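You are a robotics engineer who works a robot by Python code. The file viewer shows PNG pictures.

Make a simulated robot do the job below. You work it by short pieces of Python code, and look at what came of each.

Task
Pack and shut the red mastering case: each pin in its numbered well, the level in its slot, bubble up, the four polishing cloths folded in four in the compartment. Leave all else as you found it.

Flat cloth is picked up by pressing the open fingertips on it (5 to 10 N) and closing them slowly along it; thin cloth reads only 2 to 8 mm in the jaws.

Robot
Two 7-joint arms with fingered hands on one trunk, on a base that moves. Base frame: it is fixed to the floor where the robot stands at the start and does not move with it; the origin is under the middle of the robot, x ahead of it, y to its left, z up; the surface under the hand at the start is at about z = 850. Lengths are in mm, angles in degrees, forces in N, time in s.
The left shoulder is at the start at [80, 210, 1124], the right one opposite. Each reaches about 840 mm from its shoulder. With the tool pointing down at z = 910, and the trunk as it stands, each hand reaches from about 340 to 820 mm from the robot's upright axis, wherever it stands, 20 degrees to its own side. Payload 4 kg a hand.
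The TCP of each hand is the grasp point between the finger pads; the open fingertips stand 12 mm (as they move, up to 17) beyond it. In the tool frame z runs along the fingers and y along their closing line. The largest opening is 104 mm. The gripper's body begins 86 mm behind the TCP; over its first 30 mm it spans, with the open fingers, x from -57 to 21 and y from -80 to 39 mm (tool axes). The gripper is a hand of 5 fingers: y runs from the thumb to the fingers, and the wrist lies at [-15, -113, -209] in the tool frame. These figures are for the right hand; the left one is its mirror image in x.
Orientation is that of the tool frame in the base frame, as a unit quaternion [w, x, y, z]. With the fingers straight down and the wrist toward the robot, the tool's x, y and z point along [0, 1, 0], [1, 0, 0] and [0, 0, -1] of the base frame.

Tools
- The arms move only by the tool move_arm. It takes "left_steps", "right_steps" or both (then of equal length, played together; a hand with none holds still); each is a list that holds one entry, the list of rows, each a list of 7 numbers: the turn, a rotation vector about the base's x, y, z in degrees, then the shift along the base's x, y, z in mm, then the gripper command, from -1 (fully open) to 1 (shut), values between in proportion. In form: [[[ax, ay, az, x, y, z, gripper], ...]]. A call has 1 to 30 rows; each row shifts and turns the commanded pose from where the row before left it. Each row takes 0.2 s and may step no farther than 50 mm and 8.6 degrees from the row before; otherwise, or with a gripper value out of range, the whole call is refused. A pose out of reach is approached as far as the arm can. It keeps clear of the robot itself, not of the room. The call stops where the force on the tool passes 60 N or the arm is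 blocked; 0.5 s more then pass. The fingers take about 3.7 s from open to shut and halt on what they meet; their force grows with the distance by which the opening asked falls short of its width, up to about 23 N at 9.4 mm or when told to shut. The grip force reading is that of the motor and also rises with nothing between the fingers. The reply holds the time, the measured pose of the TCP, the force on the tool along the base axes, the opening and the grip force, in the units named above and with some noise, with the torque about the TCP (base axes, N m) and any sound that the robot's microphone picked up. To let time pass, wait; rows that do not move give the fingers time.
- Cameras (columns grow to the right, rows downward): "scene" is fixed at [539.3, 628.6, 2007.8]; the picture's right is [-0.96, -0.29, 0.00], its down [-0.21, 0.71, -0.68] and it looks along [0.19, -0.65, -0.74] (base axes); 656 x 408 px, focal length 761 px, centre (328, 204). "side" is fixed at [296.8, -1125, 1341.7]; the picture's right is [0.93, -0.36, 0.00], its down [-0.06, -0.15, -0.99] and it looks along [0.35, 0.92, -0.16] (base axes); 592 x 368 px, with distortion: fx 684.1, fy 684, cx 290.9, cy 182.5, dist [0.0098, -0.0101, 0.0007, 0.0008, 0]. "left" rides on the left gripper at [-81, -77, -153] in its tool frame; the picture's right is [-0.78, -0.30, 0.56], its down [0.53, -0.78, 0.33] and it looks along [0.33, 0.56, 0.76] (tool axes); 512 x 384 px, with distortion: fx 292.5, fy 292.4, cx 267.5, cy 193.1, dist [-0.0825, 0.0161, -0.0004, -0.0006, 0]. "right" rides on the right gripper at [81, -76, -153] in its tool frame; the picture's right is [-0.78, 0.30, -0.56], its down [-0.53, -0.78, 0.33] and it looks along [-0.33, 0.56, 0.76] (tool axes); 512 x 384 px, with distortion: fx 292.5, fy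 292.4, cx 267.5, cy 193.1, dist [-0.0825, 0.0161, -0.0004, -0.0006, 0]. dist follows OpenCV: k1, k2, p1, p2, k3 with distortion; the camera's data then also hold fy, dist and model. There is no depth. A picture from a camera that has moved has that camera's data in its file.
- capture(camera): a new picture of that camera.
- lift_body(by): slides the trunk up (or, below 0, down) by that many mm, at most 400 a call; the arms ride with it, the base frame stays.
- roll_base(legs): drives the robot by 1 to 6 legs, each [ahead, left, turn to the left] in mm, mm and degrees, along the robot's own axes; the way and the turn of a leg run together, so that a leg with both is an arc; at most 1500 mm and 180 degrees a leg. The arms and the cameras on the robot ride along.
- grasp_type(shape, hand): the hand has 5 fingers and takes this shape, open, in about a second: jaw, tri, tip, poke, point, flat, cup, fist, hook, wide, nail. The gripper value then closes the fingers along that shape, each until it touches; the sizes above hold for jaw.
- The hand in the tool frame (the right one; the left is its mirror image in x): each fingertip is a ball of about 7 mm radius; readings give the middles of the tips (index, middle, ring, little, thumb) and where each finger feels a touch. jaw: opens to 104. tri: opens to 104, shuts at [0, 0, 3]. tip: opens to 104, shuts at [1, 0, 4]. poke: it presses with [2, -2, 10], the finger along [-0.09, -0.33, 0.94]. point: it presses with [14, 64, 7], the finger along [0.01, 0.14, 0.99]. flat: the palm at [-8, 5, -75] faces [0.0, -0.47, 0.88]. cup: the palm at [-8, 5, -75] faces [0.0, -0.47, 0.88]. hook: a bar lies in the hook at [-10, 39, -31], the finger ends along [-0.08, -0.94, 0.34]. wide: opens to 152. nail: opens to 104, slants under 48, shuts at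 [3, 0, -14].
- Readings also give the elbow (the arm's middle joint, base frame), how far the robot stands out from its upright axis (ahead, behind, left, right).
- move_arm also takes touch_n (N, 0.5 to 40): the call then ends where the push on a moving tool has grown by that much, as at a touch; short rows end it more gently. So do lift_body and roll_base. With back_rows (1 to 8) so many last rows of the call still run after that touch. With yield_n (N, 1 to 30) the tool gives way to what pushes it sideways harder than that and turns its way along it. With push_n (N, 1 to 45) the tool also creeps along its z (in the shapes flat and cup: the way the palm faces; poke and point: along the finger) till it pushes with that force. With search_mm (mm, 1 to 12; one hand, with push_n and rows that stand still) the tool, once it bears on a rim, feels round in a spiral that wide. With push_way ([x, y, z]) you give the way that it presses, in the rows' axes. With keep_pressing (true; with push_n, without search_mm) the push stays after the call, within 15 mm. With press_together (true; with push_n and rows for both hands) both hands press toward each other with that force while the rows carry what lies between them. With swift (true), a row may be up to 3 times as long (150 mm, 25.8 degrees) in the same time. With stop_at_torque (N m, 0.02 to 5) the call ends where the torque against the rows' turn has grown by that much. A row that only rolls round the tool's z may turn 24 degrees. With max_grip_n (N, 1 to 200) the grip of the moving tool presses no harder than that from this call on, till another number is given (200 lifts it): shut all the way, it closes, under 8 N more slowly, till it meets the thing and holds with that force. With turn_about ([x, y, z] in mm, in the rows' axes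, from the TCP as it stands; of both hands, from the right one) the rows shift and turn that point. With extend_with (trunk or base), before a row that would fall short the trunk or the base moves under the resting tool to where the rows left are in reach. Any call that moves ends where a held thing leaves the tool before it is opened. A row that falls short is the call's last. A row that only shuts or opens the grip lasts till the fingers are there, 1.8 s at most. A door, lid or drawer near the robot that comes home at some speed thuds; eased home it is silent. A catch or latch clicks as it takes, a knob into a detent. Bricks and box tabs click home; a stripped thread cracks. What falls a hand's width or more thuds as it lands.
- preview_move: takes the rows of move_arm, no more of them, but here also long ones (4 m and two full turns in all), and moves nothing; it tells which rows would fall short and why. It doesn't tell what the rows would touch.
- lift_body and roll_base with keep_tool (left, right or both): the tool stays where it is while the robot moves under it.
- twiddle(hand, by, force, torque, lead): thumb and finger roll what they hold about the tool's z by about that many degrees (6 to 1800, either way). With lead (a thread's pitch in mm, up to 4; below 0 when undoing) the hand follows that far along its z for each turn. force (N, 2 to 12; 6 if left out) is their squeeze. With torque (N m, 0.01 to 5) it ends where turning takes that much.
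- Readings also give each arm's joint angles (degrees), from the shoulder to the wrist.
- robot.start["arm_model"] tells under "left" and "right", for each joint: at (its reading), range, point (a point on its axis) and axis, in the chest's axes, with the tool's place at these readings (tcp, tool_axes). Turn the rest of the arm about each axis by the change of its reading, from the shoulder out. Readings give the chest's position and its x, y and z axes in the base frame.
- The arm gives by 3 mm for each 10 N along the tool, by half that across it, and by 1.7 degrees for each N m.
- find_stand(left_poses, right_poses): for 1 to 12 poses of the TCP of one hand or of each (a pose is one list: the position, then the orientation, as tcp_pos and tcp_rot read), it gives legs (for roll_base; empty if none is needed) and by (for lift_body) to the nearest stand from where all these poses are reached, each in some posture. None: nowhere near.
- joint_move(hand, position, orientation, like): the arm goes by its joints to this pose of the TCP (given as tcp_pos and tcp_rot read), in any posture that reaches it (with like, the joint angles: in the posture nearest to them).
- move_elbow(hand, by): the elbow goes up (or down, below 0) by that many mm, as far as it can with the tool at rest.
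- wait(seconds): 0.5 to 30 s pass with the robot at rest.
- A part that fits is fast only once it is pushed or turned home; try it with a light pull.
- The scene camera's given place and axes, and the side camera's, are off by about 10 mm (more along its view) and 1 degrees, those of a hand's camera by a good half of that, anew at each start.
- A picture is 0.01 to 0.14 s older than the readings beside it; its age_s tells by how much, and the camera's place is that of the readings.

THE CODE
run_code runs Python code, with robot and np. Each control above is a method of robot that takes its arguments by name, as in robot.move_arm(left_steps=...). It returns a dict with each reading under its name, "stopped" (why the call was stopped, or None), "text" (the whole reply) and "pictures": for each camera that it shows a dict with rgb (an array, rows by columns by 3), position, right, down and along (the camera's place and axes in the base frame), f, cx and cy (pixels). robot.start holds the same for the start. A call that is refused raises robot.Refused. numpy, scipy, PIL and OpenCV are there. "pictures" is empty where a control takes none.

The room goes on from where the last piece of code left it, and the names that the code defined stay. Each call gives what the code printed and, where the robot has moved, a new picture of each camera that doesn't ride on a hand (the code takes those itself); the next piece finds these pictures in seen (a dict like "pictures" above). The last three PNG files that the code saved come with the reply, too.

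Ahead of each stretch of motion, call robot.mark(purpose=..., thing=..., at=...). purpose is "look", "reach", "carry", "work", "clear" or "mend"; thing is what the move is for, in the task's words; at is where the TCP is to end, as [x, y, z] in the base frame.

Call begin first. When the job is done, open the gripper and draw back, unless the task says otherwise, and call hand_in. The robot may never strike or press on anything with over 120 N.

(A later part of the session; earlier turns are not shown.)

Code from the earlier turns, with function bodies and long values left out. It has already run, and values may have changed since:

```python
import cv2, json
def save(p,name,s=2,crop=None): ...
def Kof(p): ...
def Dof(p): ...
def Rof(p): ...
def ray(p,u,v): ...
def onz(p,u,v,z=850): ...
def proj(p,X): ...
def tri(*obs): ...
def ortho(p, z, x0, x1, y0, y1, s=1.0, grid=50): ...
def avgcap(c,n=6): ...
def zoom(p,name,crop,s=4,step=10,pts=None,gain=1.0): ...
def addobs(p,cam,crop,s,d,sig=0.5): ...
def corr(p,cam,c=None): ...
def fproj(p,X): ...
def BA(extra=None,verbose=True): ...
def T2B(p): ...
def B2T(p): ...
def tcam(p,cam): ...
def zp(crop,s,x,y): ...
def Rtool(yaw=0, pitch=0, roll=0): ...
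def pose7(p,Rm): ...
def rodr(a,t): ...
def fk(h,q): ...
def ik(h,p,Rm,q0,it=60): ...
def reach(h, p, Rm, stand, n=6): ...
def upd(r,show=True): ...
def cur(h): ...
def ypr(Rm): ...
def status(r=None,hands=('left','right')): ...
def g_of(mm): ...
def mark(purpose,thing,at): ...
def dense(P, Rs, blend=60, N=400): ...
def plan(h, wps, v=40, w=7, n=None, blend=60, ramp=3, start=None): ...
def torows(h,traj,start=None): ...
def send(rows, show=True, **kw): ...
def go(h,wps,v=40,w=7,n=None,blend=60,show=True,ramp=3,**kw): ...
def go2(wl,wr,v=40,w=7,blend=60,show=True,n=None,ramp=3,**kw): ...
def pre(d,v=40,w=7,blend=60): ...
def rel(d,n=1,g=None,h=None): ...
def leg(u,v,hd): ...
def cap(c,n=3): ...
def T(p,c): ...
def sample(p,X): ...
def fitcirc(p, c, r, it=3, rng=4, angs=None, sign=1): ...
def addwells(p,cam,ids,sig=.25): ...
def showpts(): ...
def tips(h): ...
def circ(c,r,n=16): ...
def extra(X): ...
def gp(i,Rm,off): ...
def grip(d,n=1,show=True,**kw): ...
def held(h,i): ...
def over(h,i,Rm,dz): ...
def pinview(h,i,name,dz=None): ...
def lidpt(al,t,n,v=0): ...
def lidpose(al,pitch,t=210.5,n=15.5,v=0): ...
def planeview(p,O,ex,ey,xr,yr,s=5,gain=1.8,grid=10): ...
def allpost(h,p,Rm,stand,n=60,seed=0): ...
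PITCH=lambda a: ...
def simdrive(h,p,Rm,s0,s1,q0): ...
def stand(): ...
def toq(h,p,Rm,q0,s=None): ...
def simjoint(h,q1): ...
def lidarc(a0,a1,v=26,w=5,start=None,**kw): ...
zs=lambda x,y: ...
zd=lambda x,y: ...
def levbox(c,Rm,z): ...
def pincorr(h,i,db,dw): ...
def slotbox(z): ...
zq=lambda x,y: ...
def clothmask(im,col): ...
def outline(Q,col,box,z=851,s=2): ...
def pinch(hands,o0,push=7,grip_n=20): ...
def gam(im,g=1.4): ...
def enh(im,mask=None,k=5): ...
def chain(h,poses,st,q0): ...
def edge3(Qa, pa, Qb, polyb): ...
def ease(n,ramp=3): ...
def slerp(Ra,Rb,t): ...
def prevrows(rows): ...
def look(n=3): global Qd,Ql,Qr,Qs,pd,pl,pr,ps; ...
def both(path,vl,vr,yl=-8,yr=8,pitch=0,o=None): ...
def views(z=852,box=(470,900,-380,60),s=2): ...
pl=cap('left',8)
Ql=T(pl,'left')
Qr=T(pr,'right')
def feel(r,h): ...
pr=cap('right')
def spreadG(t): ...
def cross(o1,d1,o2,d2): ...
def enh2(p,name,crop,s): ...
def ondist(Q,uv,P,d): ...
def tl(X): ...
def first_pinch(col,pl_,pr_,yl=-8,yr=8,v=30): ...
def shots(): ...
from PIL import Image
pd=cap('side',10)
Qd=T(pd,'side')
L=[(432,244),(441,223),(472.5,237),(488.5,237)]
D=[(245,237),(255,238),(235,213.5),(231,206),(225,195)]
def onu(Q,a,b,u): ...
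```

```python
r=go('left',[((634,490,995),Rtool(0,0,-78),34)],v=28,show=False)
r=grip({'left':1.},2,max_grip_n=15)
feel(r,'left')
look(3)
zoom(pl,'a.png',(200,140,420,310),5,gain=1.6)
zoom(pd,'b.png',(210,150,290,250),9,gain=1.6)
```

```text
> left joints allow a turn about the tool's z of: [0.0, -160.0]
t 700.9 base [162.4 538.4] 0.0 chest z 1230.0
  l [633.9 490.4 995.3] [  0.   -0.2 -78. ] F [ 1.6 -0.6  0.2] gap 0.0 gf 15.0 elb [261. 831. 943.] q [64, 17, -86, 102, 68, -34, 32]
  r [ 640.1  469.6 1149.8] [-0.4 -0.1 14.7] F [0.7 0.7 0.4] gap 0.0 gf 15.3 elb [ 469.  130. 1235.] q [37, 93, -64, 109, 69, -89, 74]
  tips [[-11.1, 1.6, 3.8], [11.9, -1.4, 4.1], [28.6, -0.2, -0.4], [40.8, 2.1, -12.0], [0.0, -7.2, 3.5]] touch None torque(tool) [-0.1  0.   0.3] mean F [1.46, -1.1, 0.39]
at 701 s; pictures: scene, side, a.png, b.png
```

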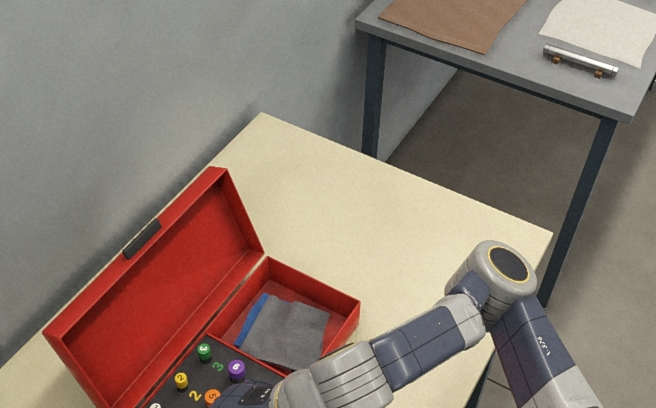

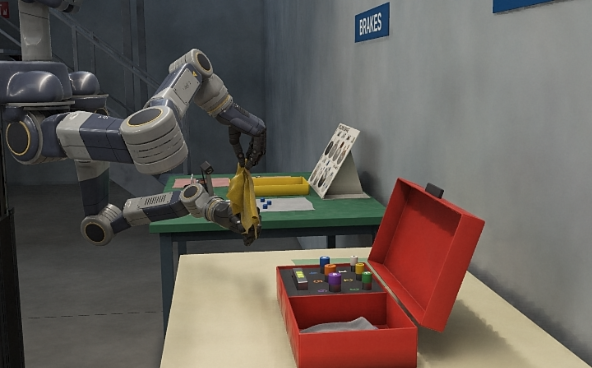

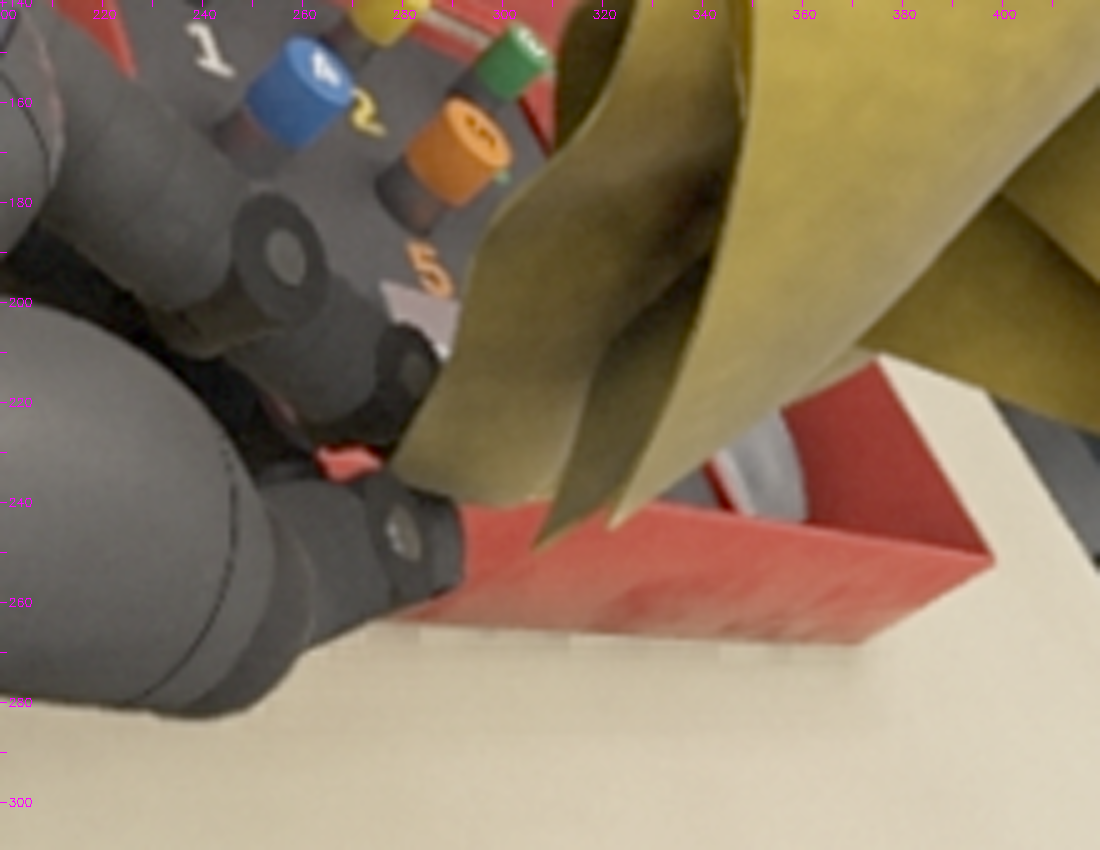

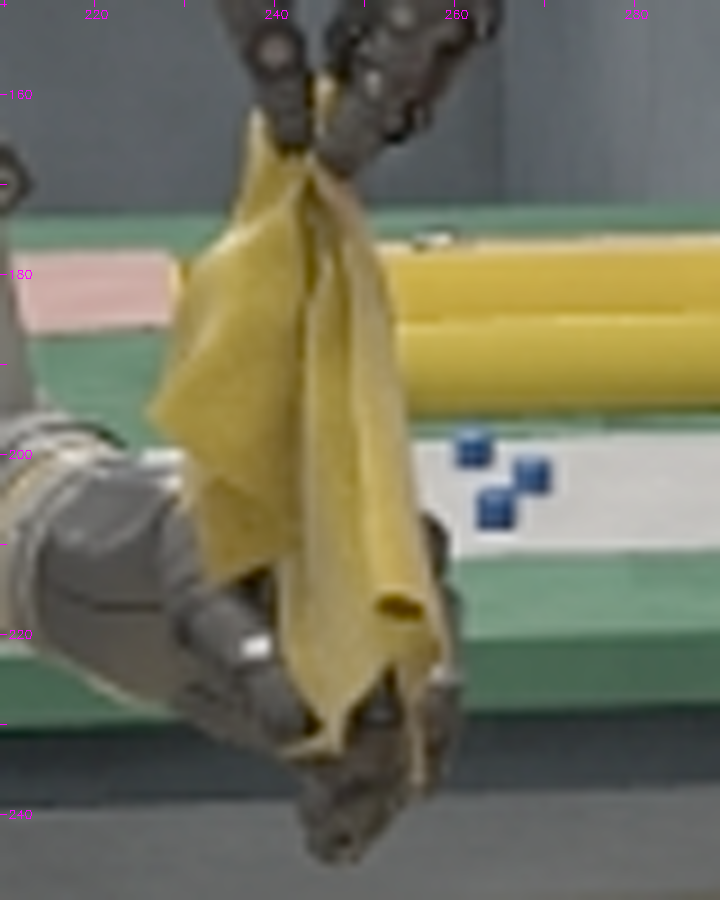

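```python
mark('mend','yellow polishing cloth',(625,600,1185))
wl=[((632,560,1030),Rtool(0,0,-70),None),((628,595,1110),Rtool(0,0,-55),None)]
wr=[((632,460,1110),Rtool(0,0,30),None)]
r=go2(wl,wr,v=32,show=False)
r=send({'right':[[0]*6+[g_of(36)]]},show=False)
wl=[((625,600,1185),Rtool(0,0,-45),None)]
wr=[((628,425,1090),Rtool(0,0,40),44),((620,450,1010),Rtool(0,0,62),44)]
pre({'left':wl,'right':wr},v=30)
r=go2(wl,wr,v=30)
look(5)
shots()
zoom(pd,'c.png',(190,130,310,290),6,gain=1.6)
```

```text
8 rows: every row is in reach
left fingertips at the last pose, as now bent (base frame): [[755.0, 413.0, 1190.0], [756.0, 429.0, 1174.0], [761.0, 443.0, 1165.0], [767.0, 460.0, 1164.0], [748.0, 423.0, 1183.0]]
right fingertips at the last pose, as now bent (base frame): [[739.0, 279.0, 1013.0], [737.0, 271.0, 998.0], [736.0, 260.0, 986.0], [732.0, 243.0, 978.0], [689.0, 288.0, 1008.0]]
  > left joints allow a turn about the tool's z of: [210.0, -120.0]
  > right joints allow a turn about the tool's z of: [150.0, -190.0]
t 706.9 base [162.4 538.4] 0.0 chest z 1230.2
  l [ 625.1  599.9 1184.6] [  0.1  -0.4 -44.7] F [ 1.2 -1.3  0.3] gap 0.0 gf 15.0 elb [ 416.  971. 1135.] q [49, 74, -54, 116, 74, -76, 73]
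  r [ 620.4  450.4 1009.6] [-0.2  0.  62. ] F [-0.2  2.8  0.8] gap 41.4 gf 0.1 elb [246. 149. 987.] q [82, 36, -89, 112, 74, -49, 35]
at 708 s; pictures: scene, side, a.png, b.png, c.png
```

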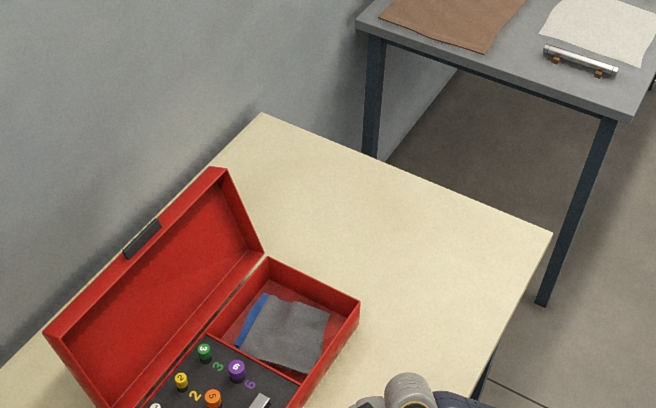

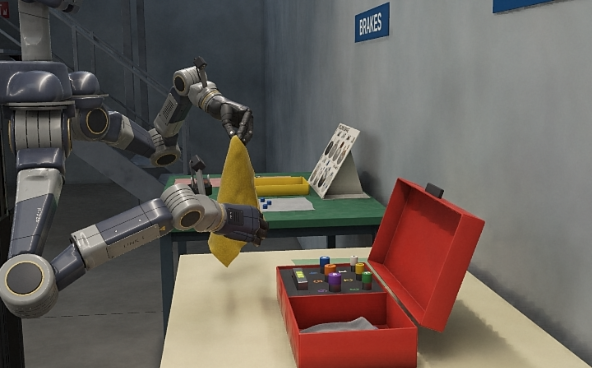

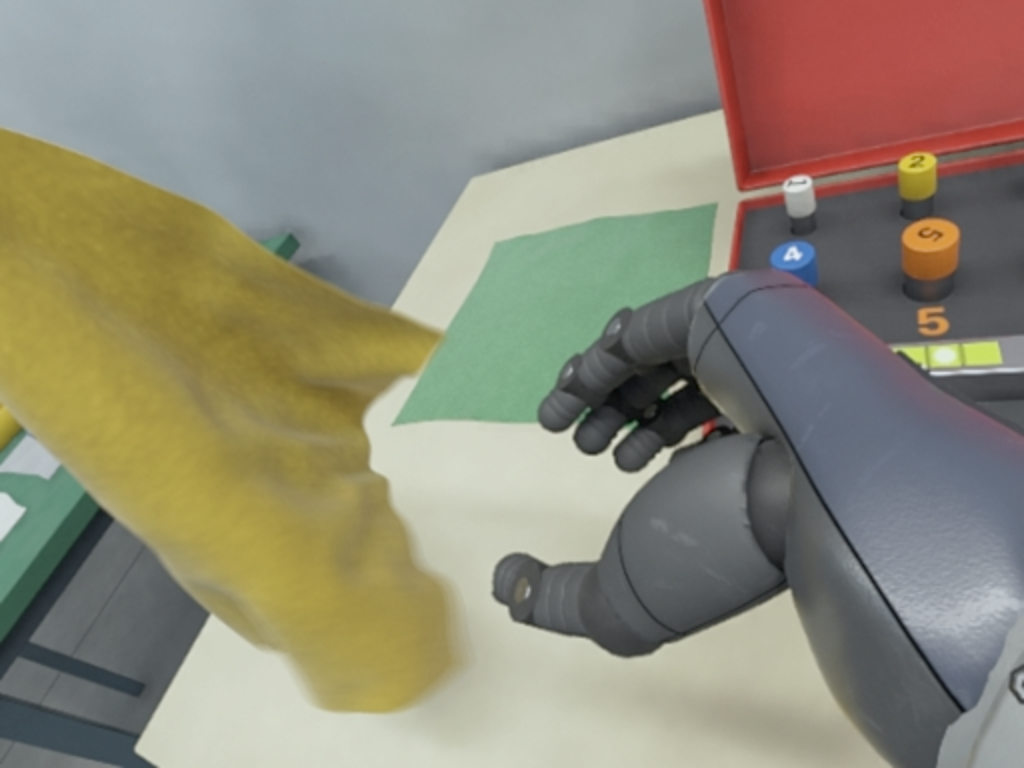

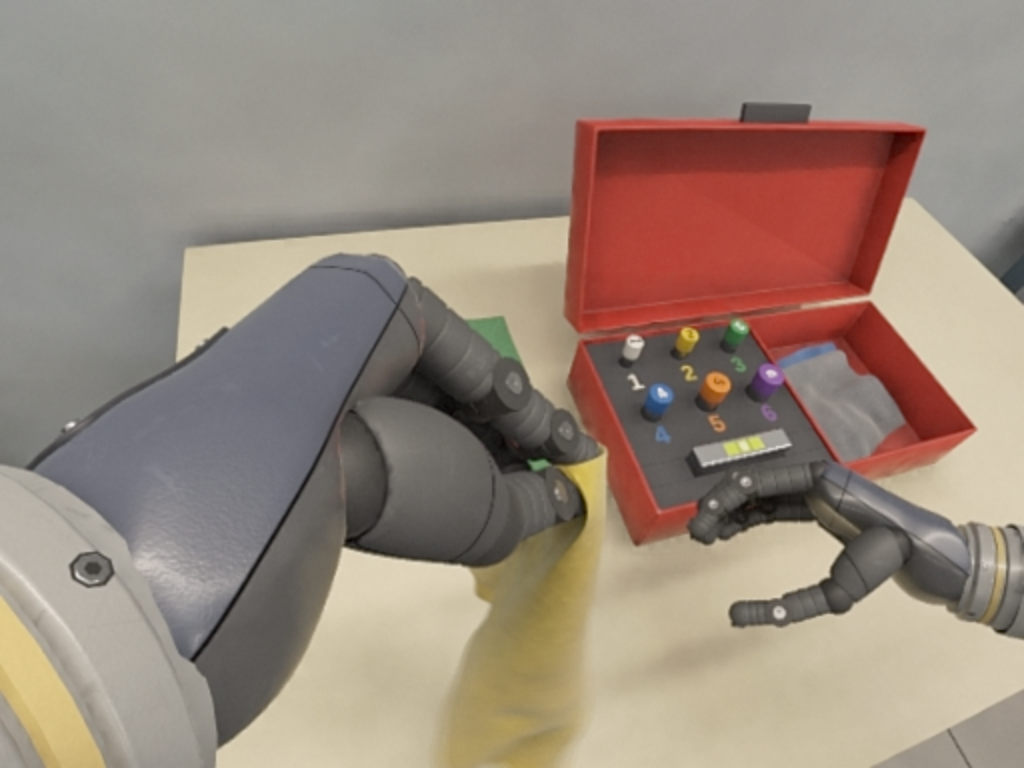

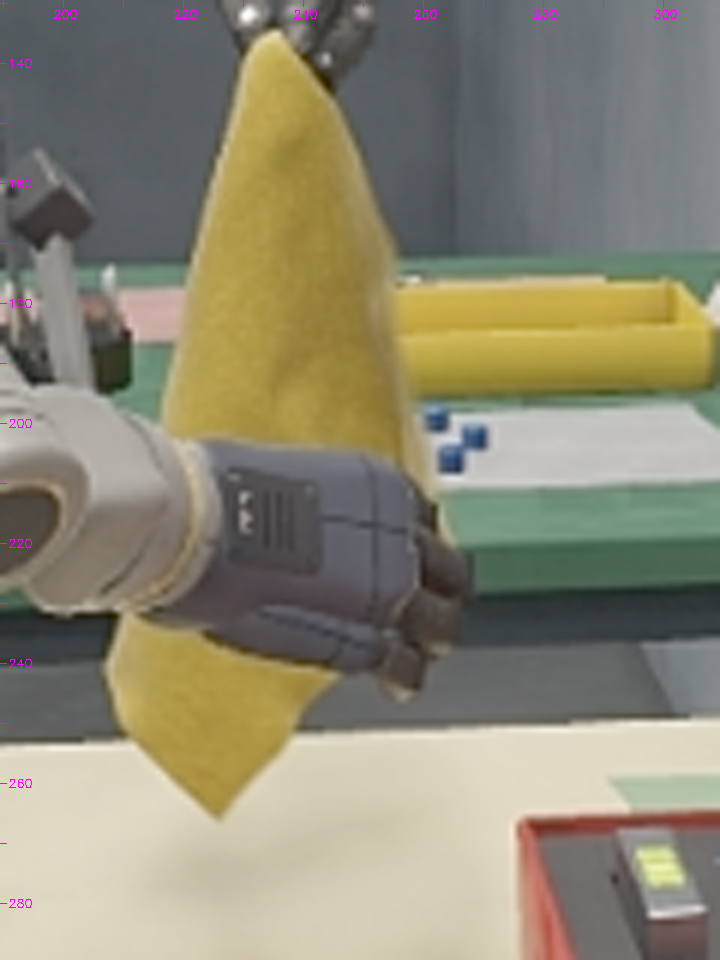

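```python
look(5)
zoom(pr,'a.png',(0,50,300,384),3,gain=1.3)
zoom(pd,'b.png',(190,130,310,290),6,gain=1.6)
zoom(pl,'c.png',(200,200,340,384),4,gain=1.3)
P=cur('left')[0]
for d in (220,228,236):
    X=ondist(Qr,(221,167),P,d);print(d,np.round(X),proj(Qd,X))
```

```text
220 [720. 559. 991.] [[280.5 221.8]]
228 [728. 568. 984.] [[283.3 223.8]]
236 [735. 576. 977.] [[286.  225.6]]
at 712 s; pictures: a.png, b.png, c.png
```

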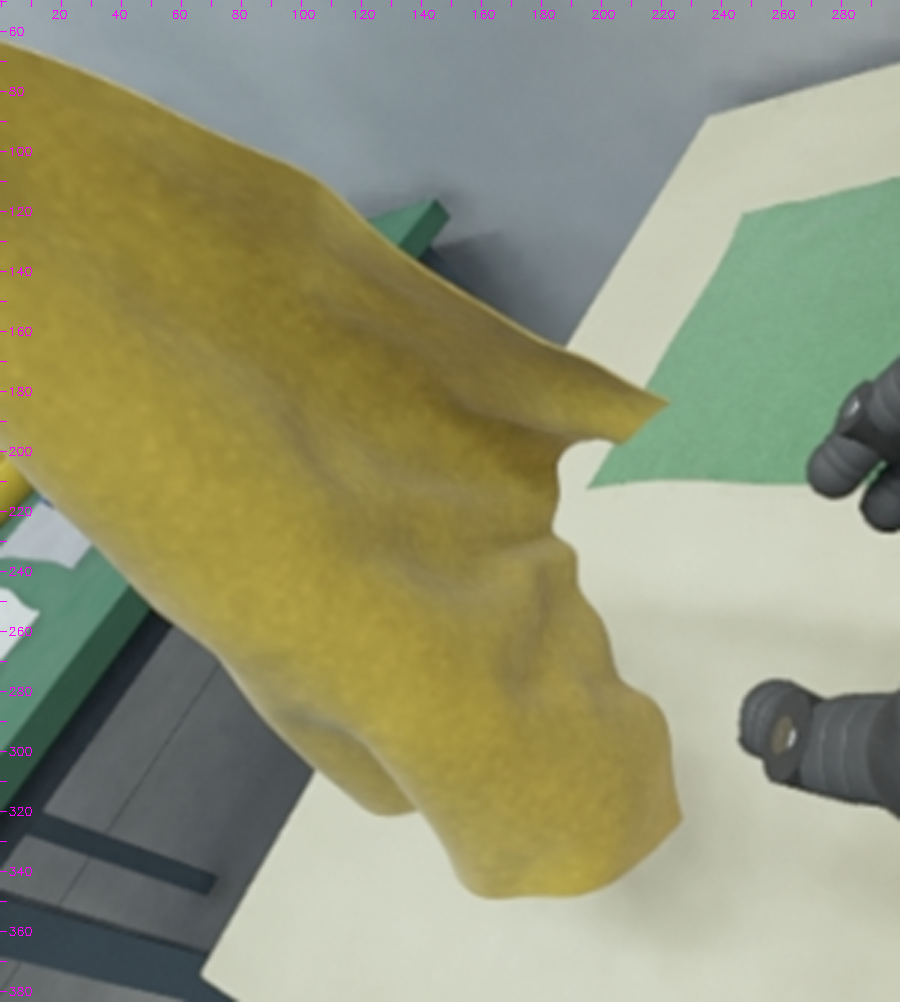

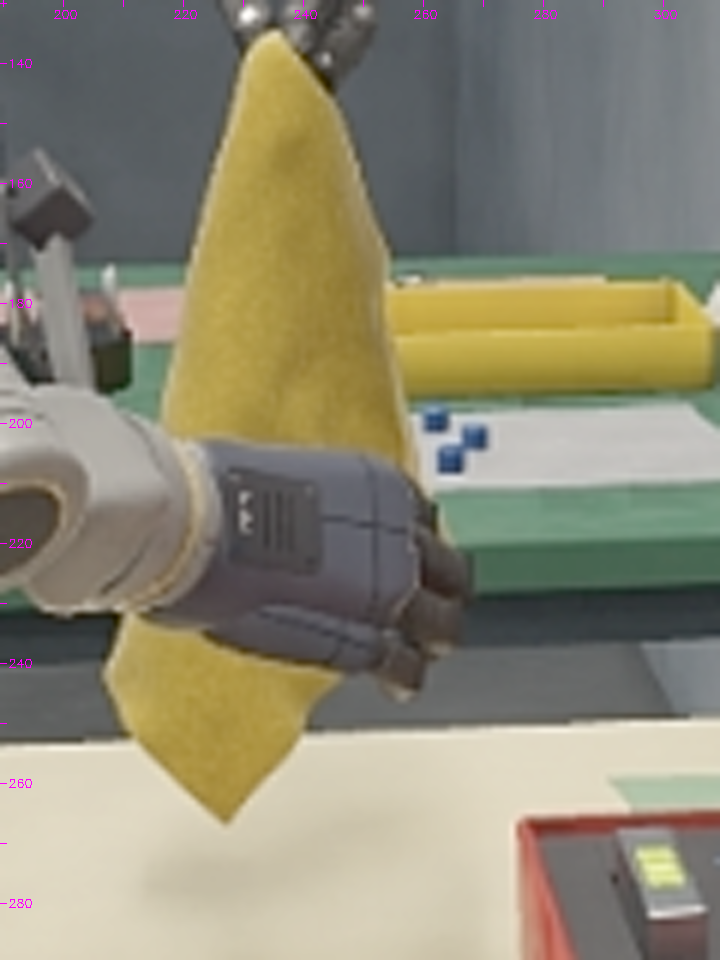

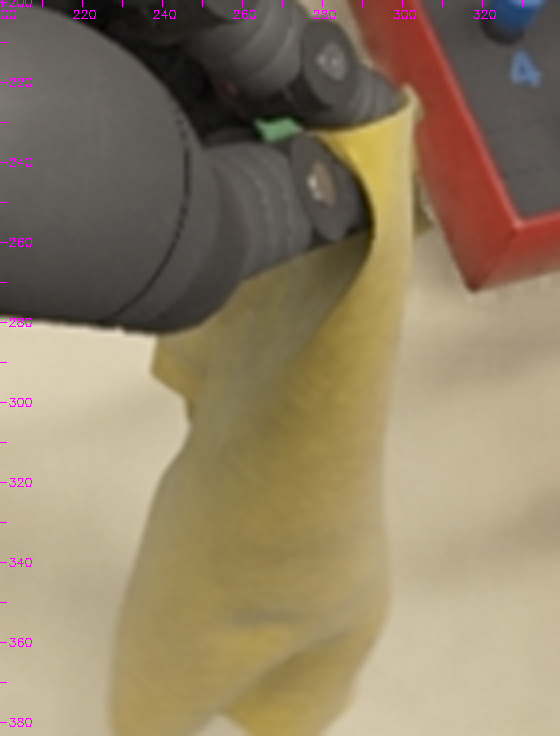

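```python
import time
ims=[]
for i in range(6):
    p=robot.capture(camera='right')['pictures']['right'];ims.append(cv2.resize(p['rgb'][130:260,130:280],None,fx=3,fy=3,interpolation=cv2.INTER_CUBIC));time.sleep(0.23)
Image.fromarray(np.vstack([np.hstack(ims[:3]),np.hstack(ims[3:])])).save('a.png')
look(4)
zoom(pr,'b.png',(130,130,280,260),6,gain=1.3)
zoom(pl,'c.png',(260,200,340,290),8,gain=1.3)
```

```text
at 717 s; pictures: a.png, b.png, c.png
```

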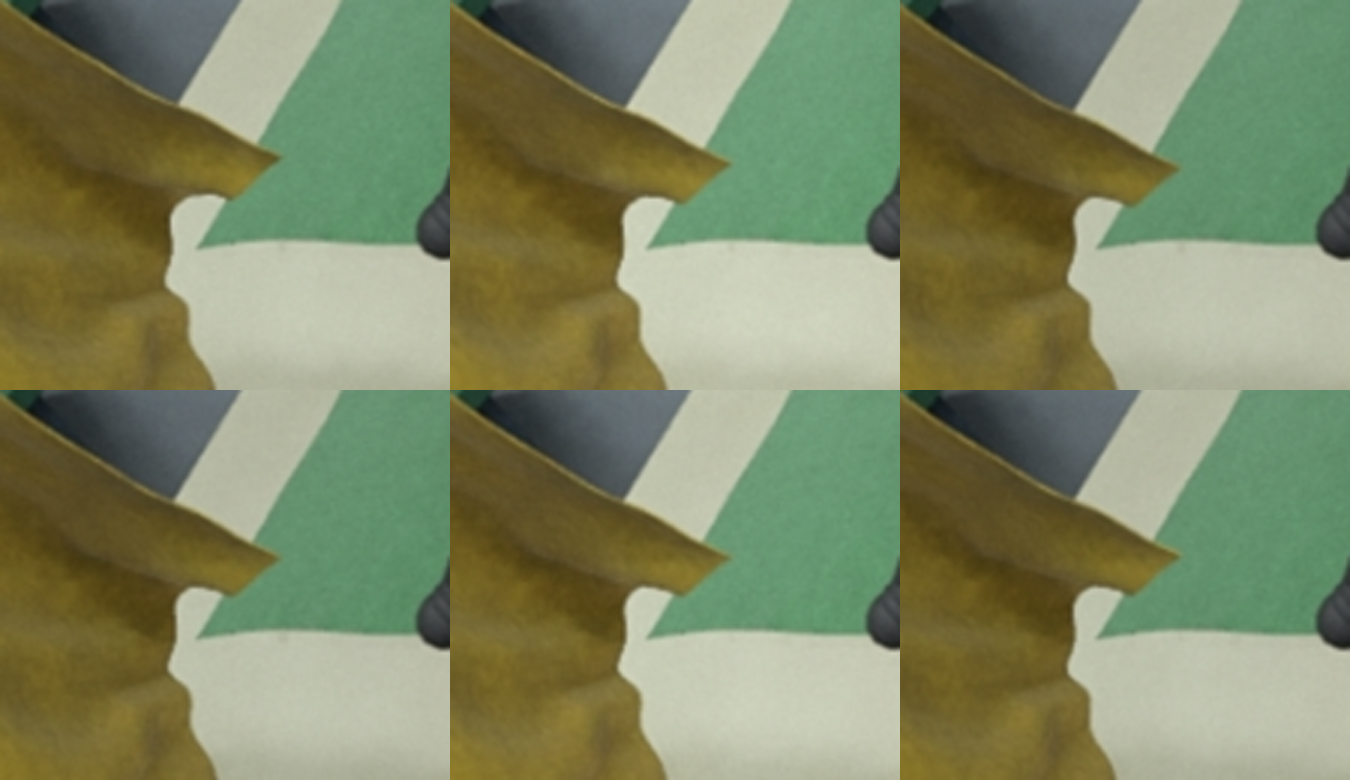

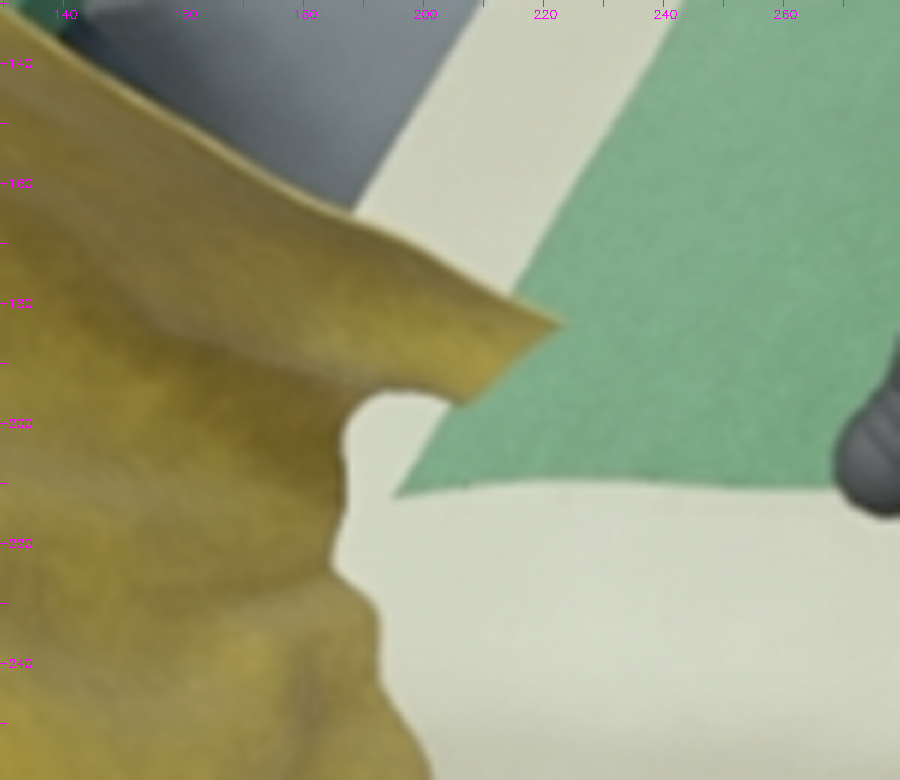

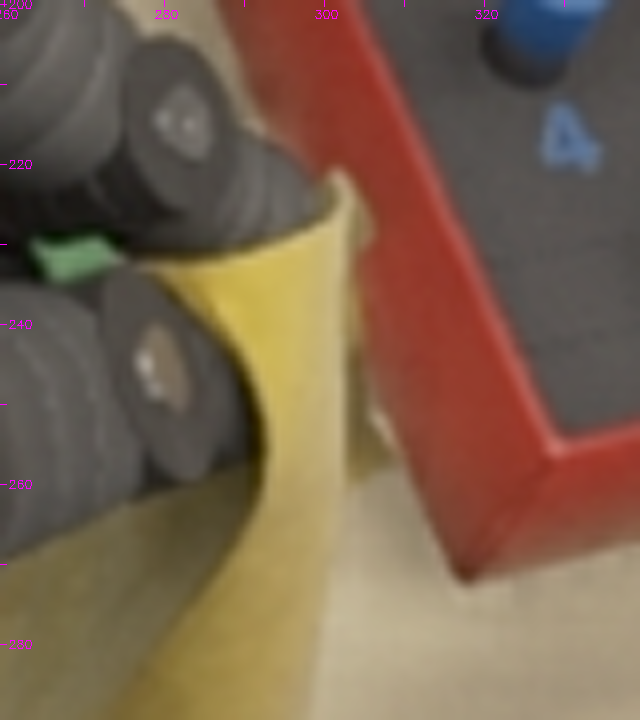

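```python
P=cur('left')[0]
X,e=tri((Qr,223,183),(Ql,308.5,258));print(np.round(X),e,np.linalg.norm(X-P),proj(Qd,X))
for d in (215,225,235):
    Y=ondist(Qr,(223,183),P,d);print(d,np.round(Y),proj(Qd,Y),proj(Ql,Y))
print('top edge')
for a in [(188,165),(150,145),(105,108)]:
    b=edge3(Qr,a,Qd,[(245,146),(254,172),(258,205),(264,220)]);print(a,np.round(b[0],1),np.round(b[1]),np.round(np.linalg.norm(b[1]-P)),proj(Ql,b[1]))
print('bottom edge')
for a in [(207,197),(188,196),(185,224)]:
    o,d=ray(Qr,*a)
    for t in (270,290,310,330):
        Y=o+d/np.linalg.norm(d)*t;print(a,t,np.round(Y),'dP',round(np.linalg.norm(Y-P)),'dX',round(np.linalg.norm(Y-X)),proj(Ql,Y))
print('near corner',[np.round(ondist(Ql,(237,292),P,d)) for d in (215,230)])
```

```text
[ 667.  510. 1021.] [0.7, 0.7] 191.44178188405493 [[259.3 214.2]]
215 [698. 546. 990.] [[271.5 223.8]] [[270.7 253.2]]
225 [707. 557. 979.] [[275.1 226.8]] [[259.8 252.2]]
235 [716. 568. 970.] [[278.4 229.4]] [[250.2 251.2]]
top edge
(188, 165) 0.2 [ 665.  526. 1048.] 161.0 [[302.9 252.4]]
(150, 145) 0.1 [ 663.  543. 1074.] 130.0 [[295.4 246.4]]
(105, 108) 0.0 [ 659.  547. 1113.] 95.0 [[301.9 232. ]]
bottom edge
(207, 197) 270 [ 668.  540. 1004.] dP 195 dX 34 [[283.8 267.7]]
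(207, 197) 290 [677. 554. 993.] dP 204 dX 53 [[270.2 267. ]]
(207, 197) 310 [687. 567. 982.] dP 214 dX 72 [[257.3 266.3]]
(207, 197) 330 [696. 581. 971.] dP 226 dX 92 [[245.  265.6]]
(188, 196) 270 [ 662.  552. 1014.] dP 181 dX 43 [[278.1 271.3]]
(188, 196) 290 [ 671.  567. 1004.] dP 189 dX 59 [[263.6 270.7]]
(188, 196) 310 [680. 581. 993.] dP 200 dX 77 [[249.9 270.1]]
(188, 196) 330 [688. 596. 983.] dP 211 dX 96 [[236.7 269.5]]
(185, 224) 270 [ 641.  554. 1001.] dP 190 dX 55 [[280.2 291.6]]
(185, 224) 290 [648. 568. 990.] dP 199 dX 69 [[265.9 292. ]]
(185, 224) 310 [655. 583. 978.] dP 209 dX 86 [[252.2 292.4]]
(185, 224) 330 [663. 598. 967.] dP 221 dX 103 [[239.1 292.7]]
near corner [array([662., 601., 973.]), array([667., 599., 958.])]
at 717 s; pictures: none, as the robot has not moved
```

```python
mark('mend','yellow polishing cloth',(667,525,1028))
Qr0=Qr
r=go('right',[((660,470,1036),Rtool(0,0,62),42),((667,488,1034),Rtool(0,0,62),42)],v=25,blend=25)
look(3)
zoom(pr,'a.png',(130,130,350,330),5,gain=1.3)
zoom(pd,'b.png',(200,160,300,260),8,gain=1.6)
print(proj(Qr,np.array([[667,510,1021.],[667,528,1026]])))
```

```text
> right joints allow a turn about the tool's z of: [150.0, -180.0]
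t 718.7 base [162.4 538.4] 0.0 chest z 1230.1
  l [ 624.7  600.  1184.5] [  0.1  -0.4 -44.8] F [ 1.  -1.4  0.4] gap 0.0 gf 14.8 elb [ 414.  972. 1135.] q [49, 74, -54, 116, 74, -76, 74]
  r [ 666.8  487.9 1034. ] [ 0.  -0.2 61.8] F [ 0.1 -0.4  0.2] gap 40.9 gf 0.1 elb [ 321.  139. 1008.] q [61, 43, -78, 106, 69, -45, 48]
[[256.  252.8]
 [232.5 247.7]]
at 719 s; pictures: scene, side, a.png, b.png
```

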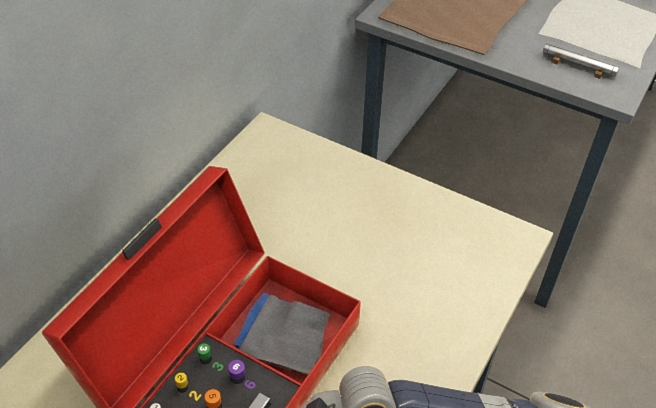

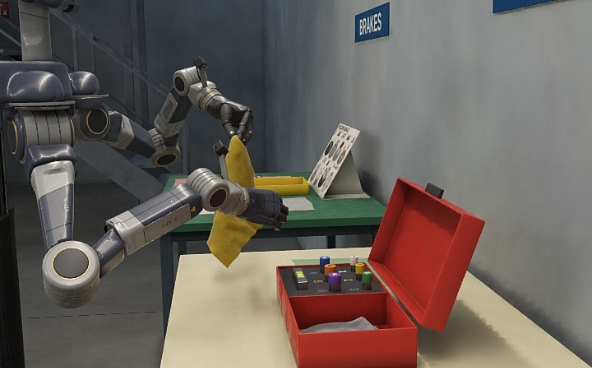

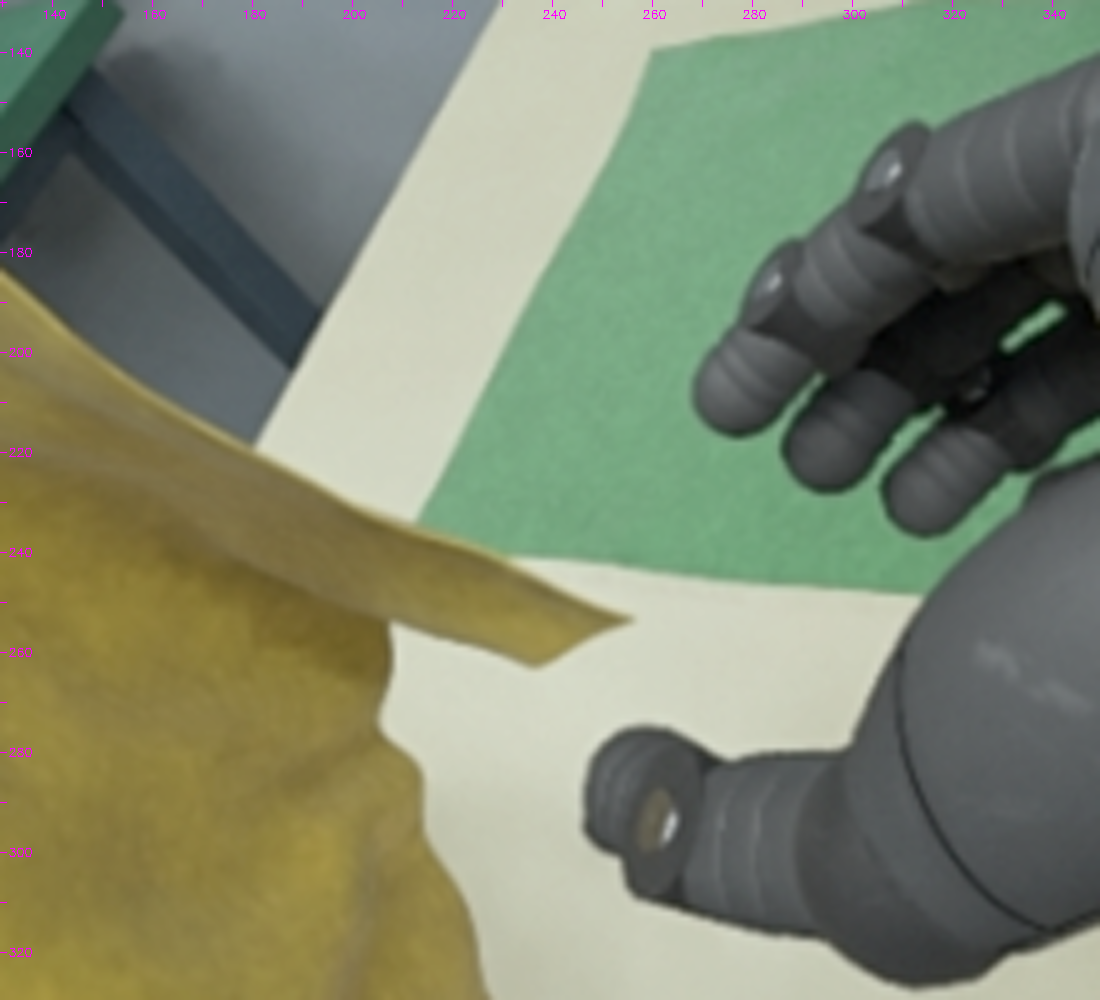

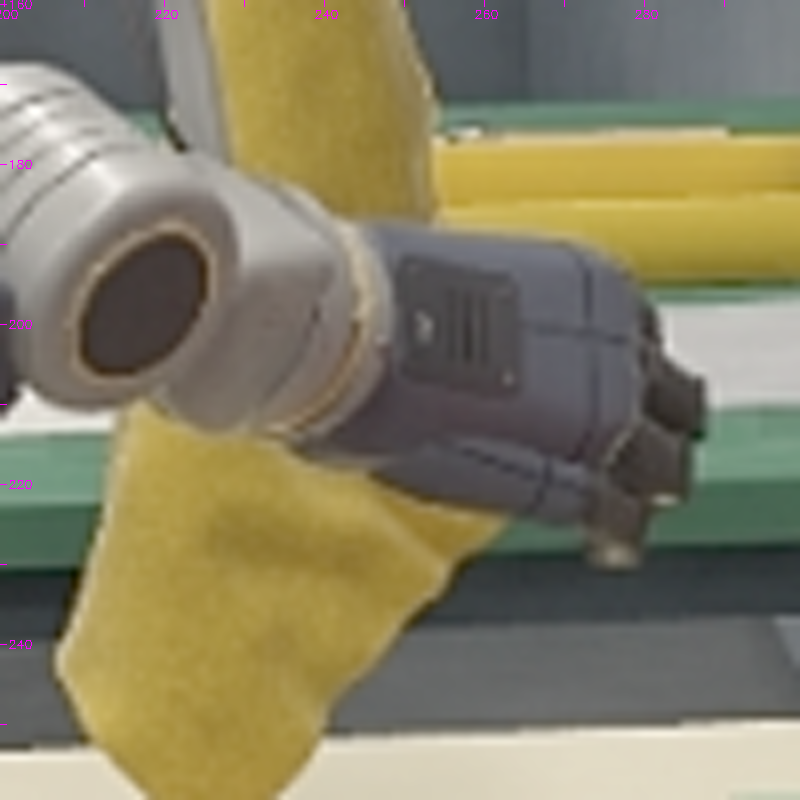

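```python
print(tri((Qr0,223,183),(Qr,256,253.5)))
print(tri((Qr0,207,197),(Qr,237,263)))
for a in [(230,241),(200,231)]:
    b=edge3(Qr,a,Qr0,[(223,183),(198,170),(188,165),(150,145)]);print(a,np.round(b[0],1),np.round(b[1]))
```

```text
(array([ 665.3,  507.1, 1024. ]), [0.5, 0.5])
(array([ 661. ,  529.6, 1012.9]), [0.2, 0.2])
(230, 241) 0.0 [ 663.  517. 1043.]
(200, 231) 0.1 [ 656.  522. 1067.]
at 719 s; pictures: none, as the robot has not moved
```

```python
r=go('right',[((663,522,1032),Rtool(0,0,62),None)],v=20,show=False)
r=grip({'right':1.},2,max_grip_n=15)
feel(r,'right')
look(3)
zoom(pr,'a.png',(130,130,350,330),5,gain=1.3)
zoom(pl,'b.png',(200,180,420,384),4,gain=1.3)
print(np.linalg.norm(cur('left')[0]-cur('right')[0]))
```

```text
> right joints allow a turn about the tool's z of: [140.0, -20.0]
t 725.8 base [162.4 538.4] 0.0 chest z 1230.1
  l [ 624.9  600.1 1184.5] [  0.1  -0.4 -44.8] F [ 1.  -1.3  0.5] gap 0.0 gf 15.4 elb [ 414.  972. 1135.] q [49, 74, -54, 116, 74, -76, 73]
  r [ 663.3  522.6 1032. ] [ 0.   0.2 62.1] F [0.3 0.7 2.6] gap 0.0 gf 15.0 elb [ 332.  156. 1000.] q [56, 41, -78, 107, 60, -44, 54]
  tips [[6.5, 4.8, 5.1], [-10.5, 2.6, 4.6], [-27.0, -0.3, 0.0], [-41.6, 1.2, -12.0], [-0.1, -5.2, 3.7]] touch None torque(tool) [ 0.3 -0.4  0.4] mean F [0.32, 0.88, 2.52]
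175.32854873066168
at 726 s; pictures: scene, side, a.png, b.png
```

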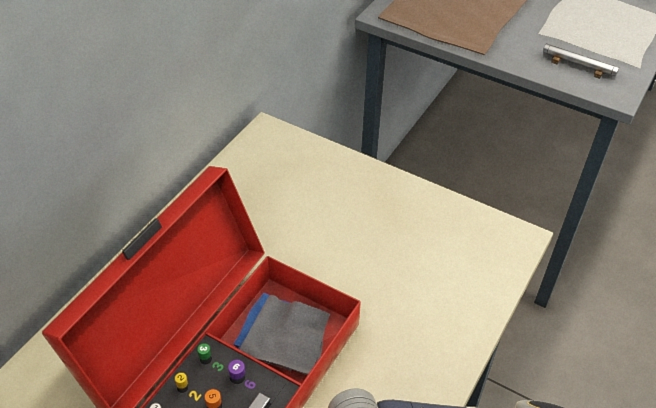

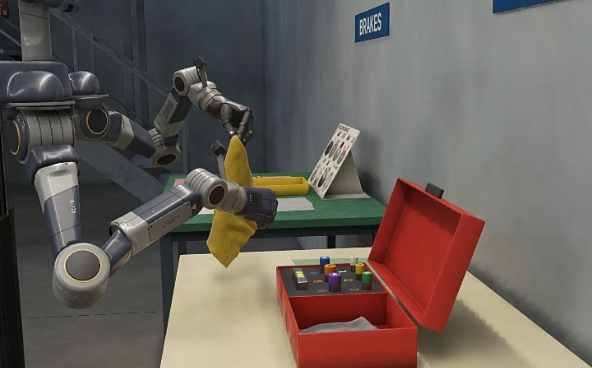

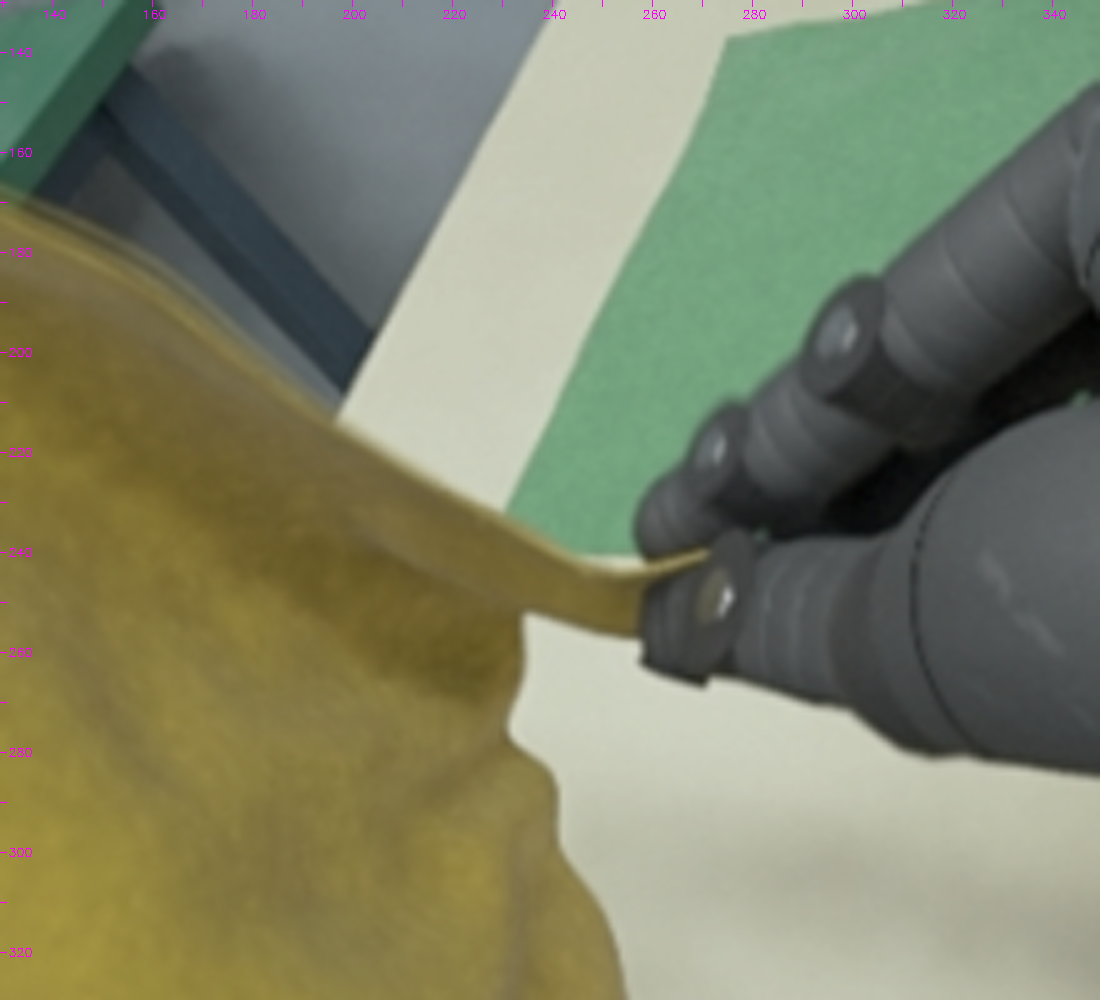

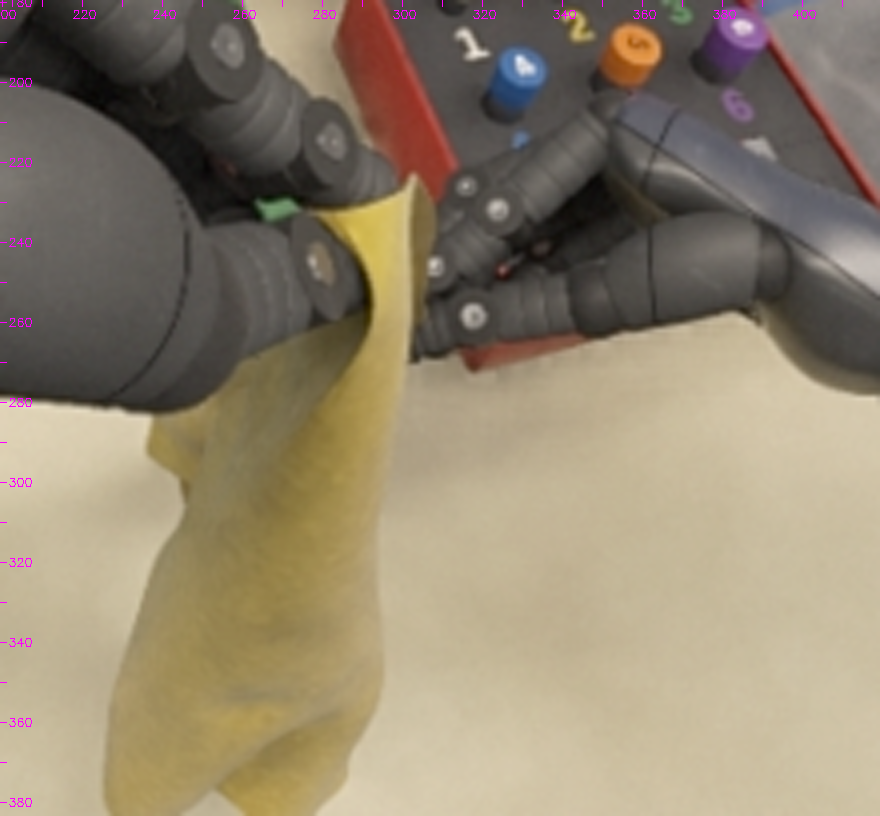

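```python
mark('mend','yellow polishing cloth',(720,512,1112))
wl=[((670,665,1160),Rtool(0,0,-35),None),((720,710,1112),Rtool(0,0,-20),None)]
wr=[((690,508,1075),Rtool(0,0,38),None),((720,512,1112),Rtool(0,0,12),None)]
pre({'left':wl,'right':wr},v=25,w=5)
r=go2(wl,wr,v=25,w=5)
time.sleep(1.0)
look(3)
shots()
zoom(pd,'c.png',(220,130,340,290),6,gain=1.6)
```

```text
13 rows: every row is in reach
left fingertips at the last pose, as now bent (base frame): [[874.0, 494.0, 1112.0], [877.0, 515.0, 1105.0], [882.0, 531.0, 1103.0], [889.0, 548.0, 1109.0], [869.0, 506.0, 1109.0]]
right fingertips at the last pose, as now bent (base frame): [[832.0, 319.0, 1108.0], [827.0, 303.0, 1106.0], [819.0, 288.0, 1106.0], [816.0, 271.0, 1115.0], [822.0, 315.0, 1108.0]]
  > left joints allow a turn about the tool's z of: [120.0, -130.0]
  > right joints allow a turn about the tool's z of: [110.0, -140.0]
t 730.0 base [162.4 538.4] 0.0 chest z 1231.2
  l [ 720.   710.3 1112.3] [ -0.2   0.2 -19.9] F [ 0.2 -0.6  1.4] gap 0.0 gf 14.9 elb [ 414.  981. 1161.] q [50, 78, -62, 96, 69, -78, 45]
  r [ 719.8  511.  1111.8] [-0.2 -0.2 12. ] F [1.8 3.  1.1] gap 0.0 gf 14.9 elb [ 507.  188. 1210.] q [24, 87, -70, 91, 58, -84, 66]
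at 731 s; pictures: scene, side, a.png, b.png, c.png
```

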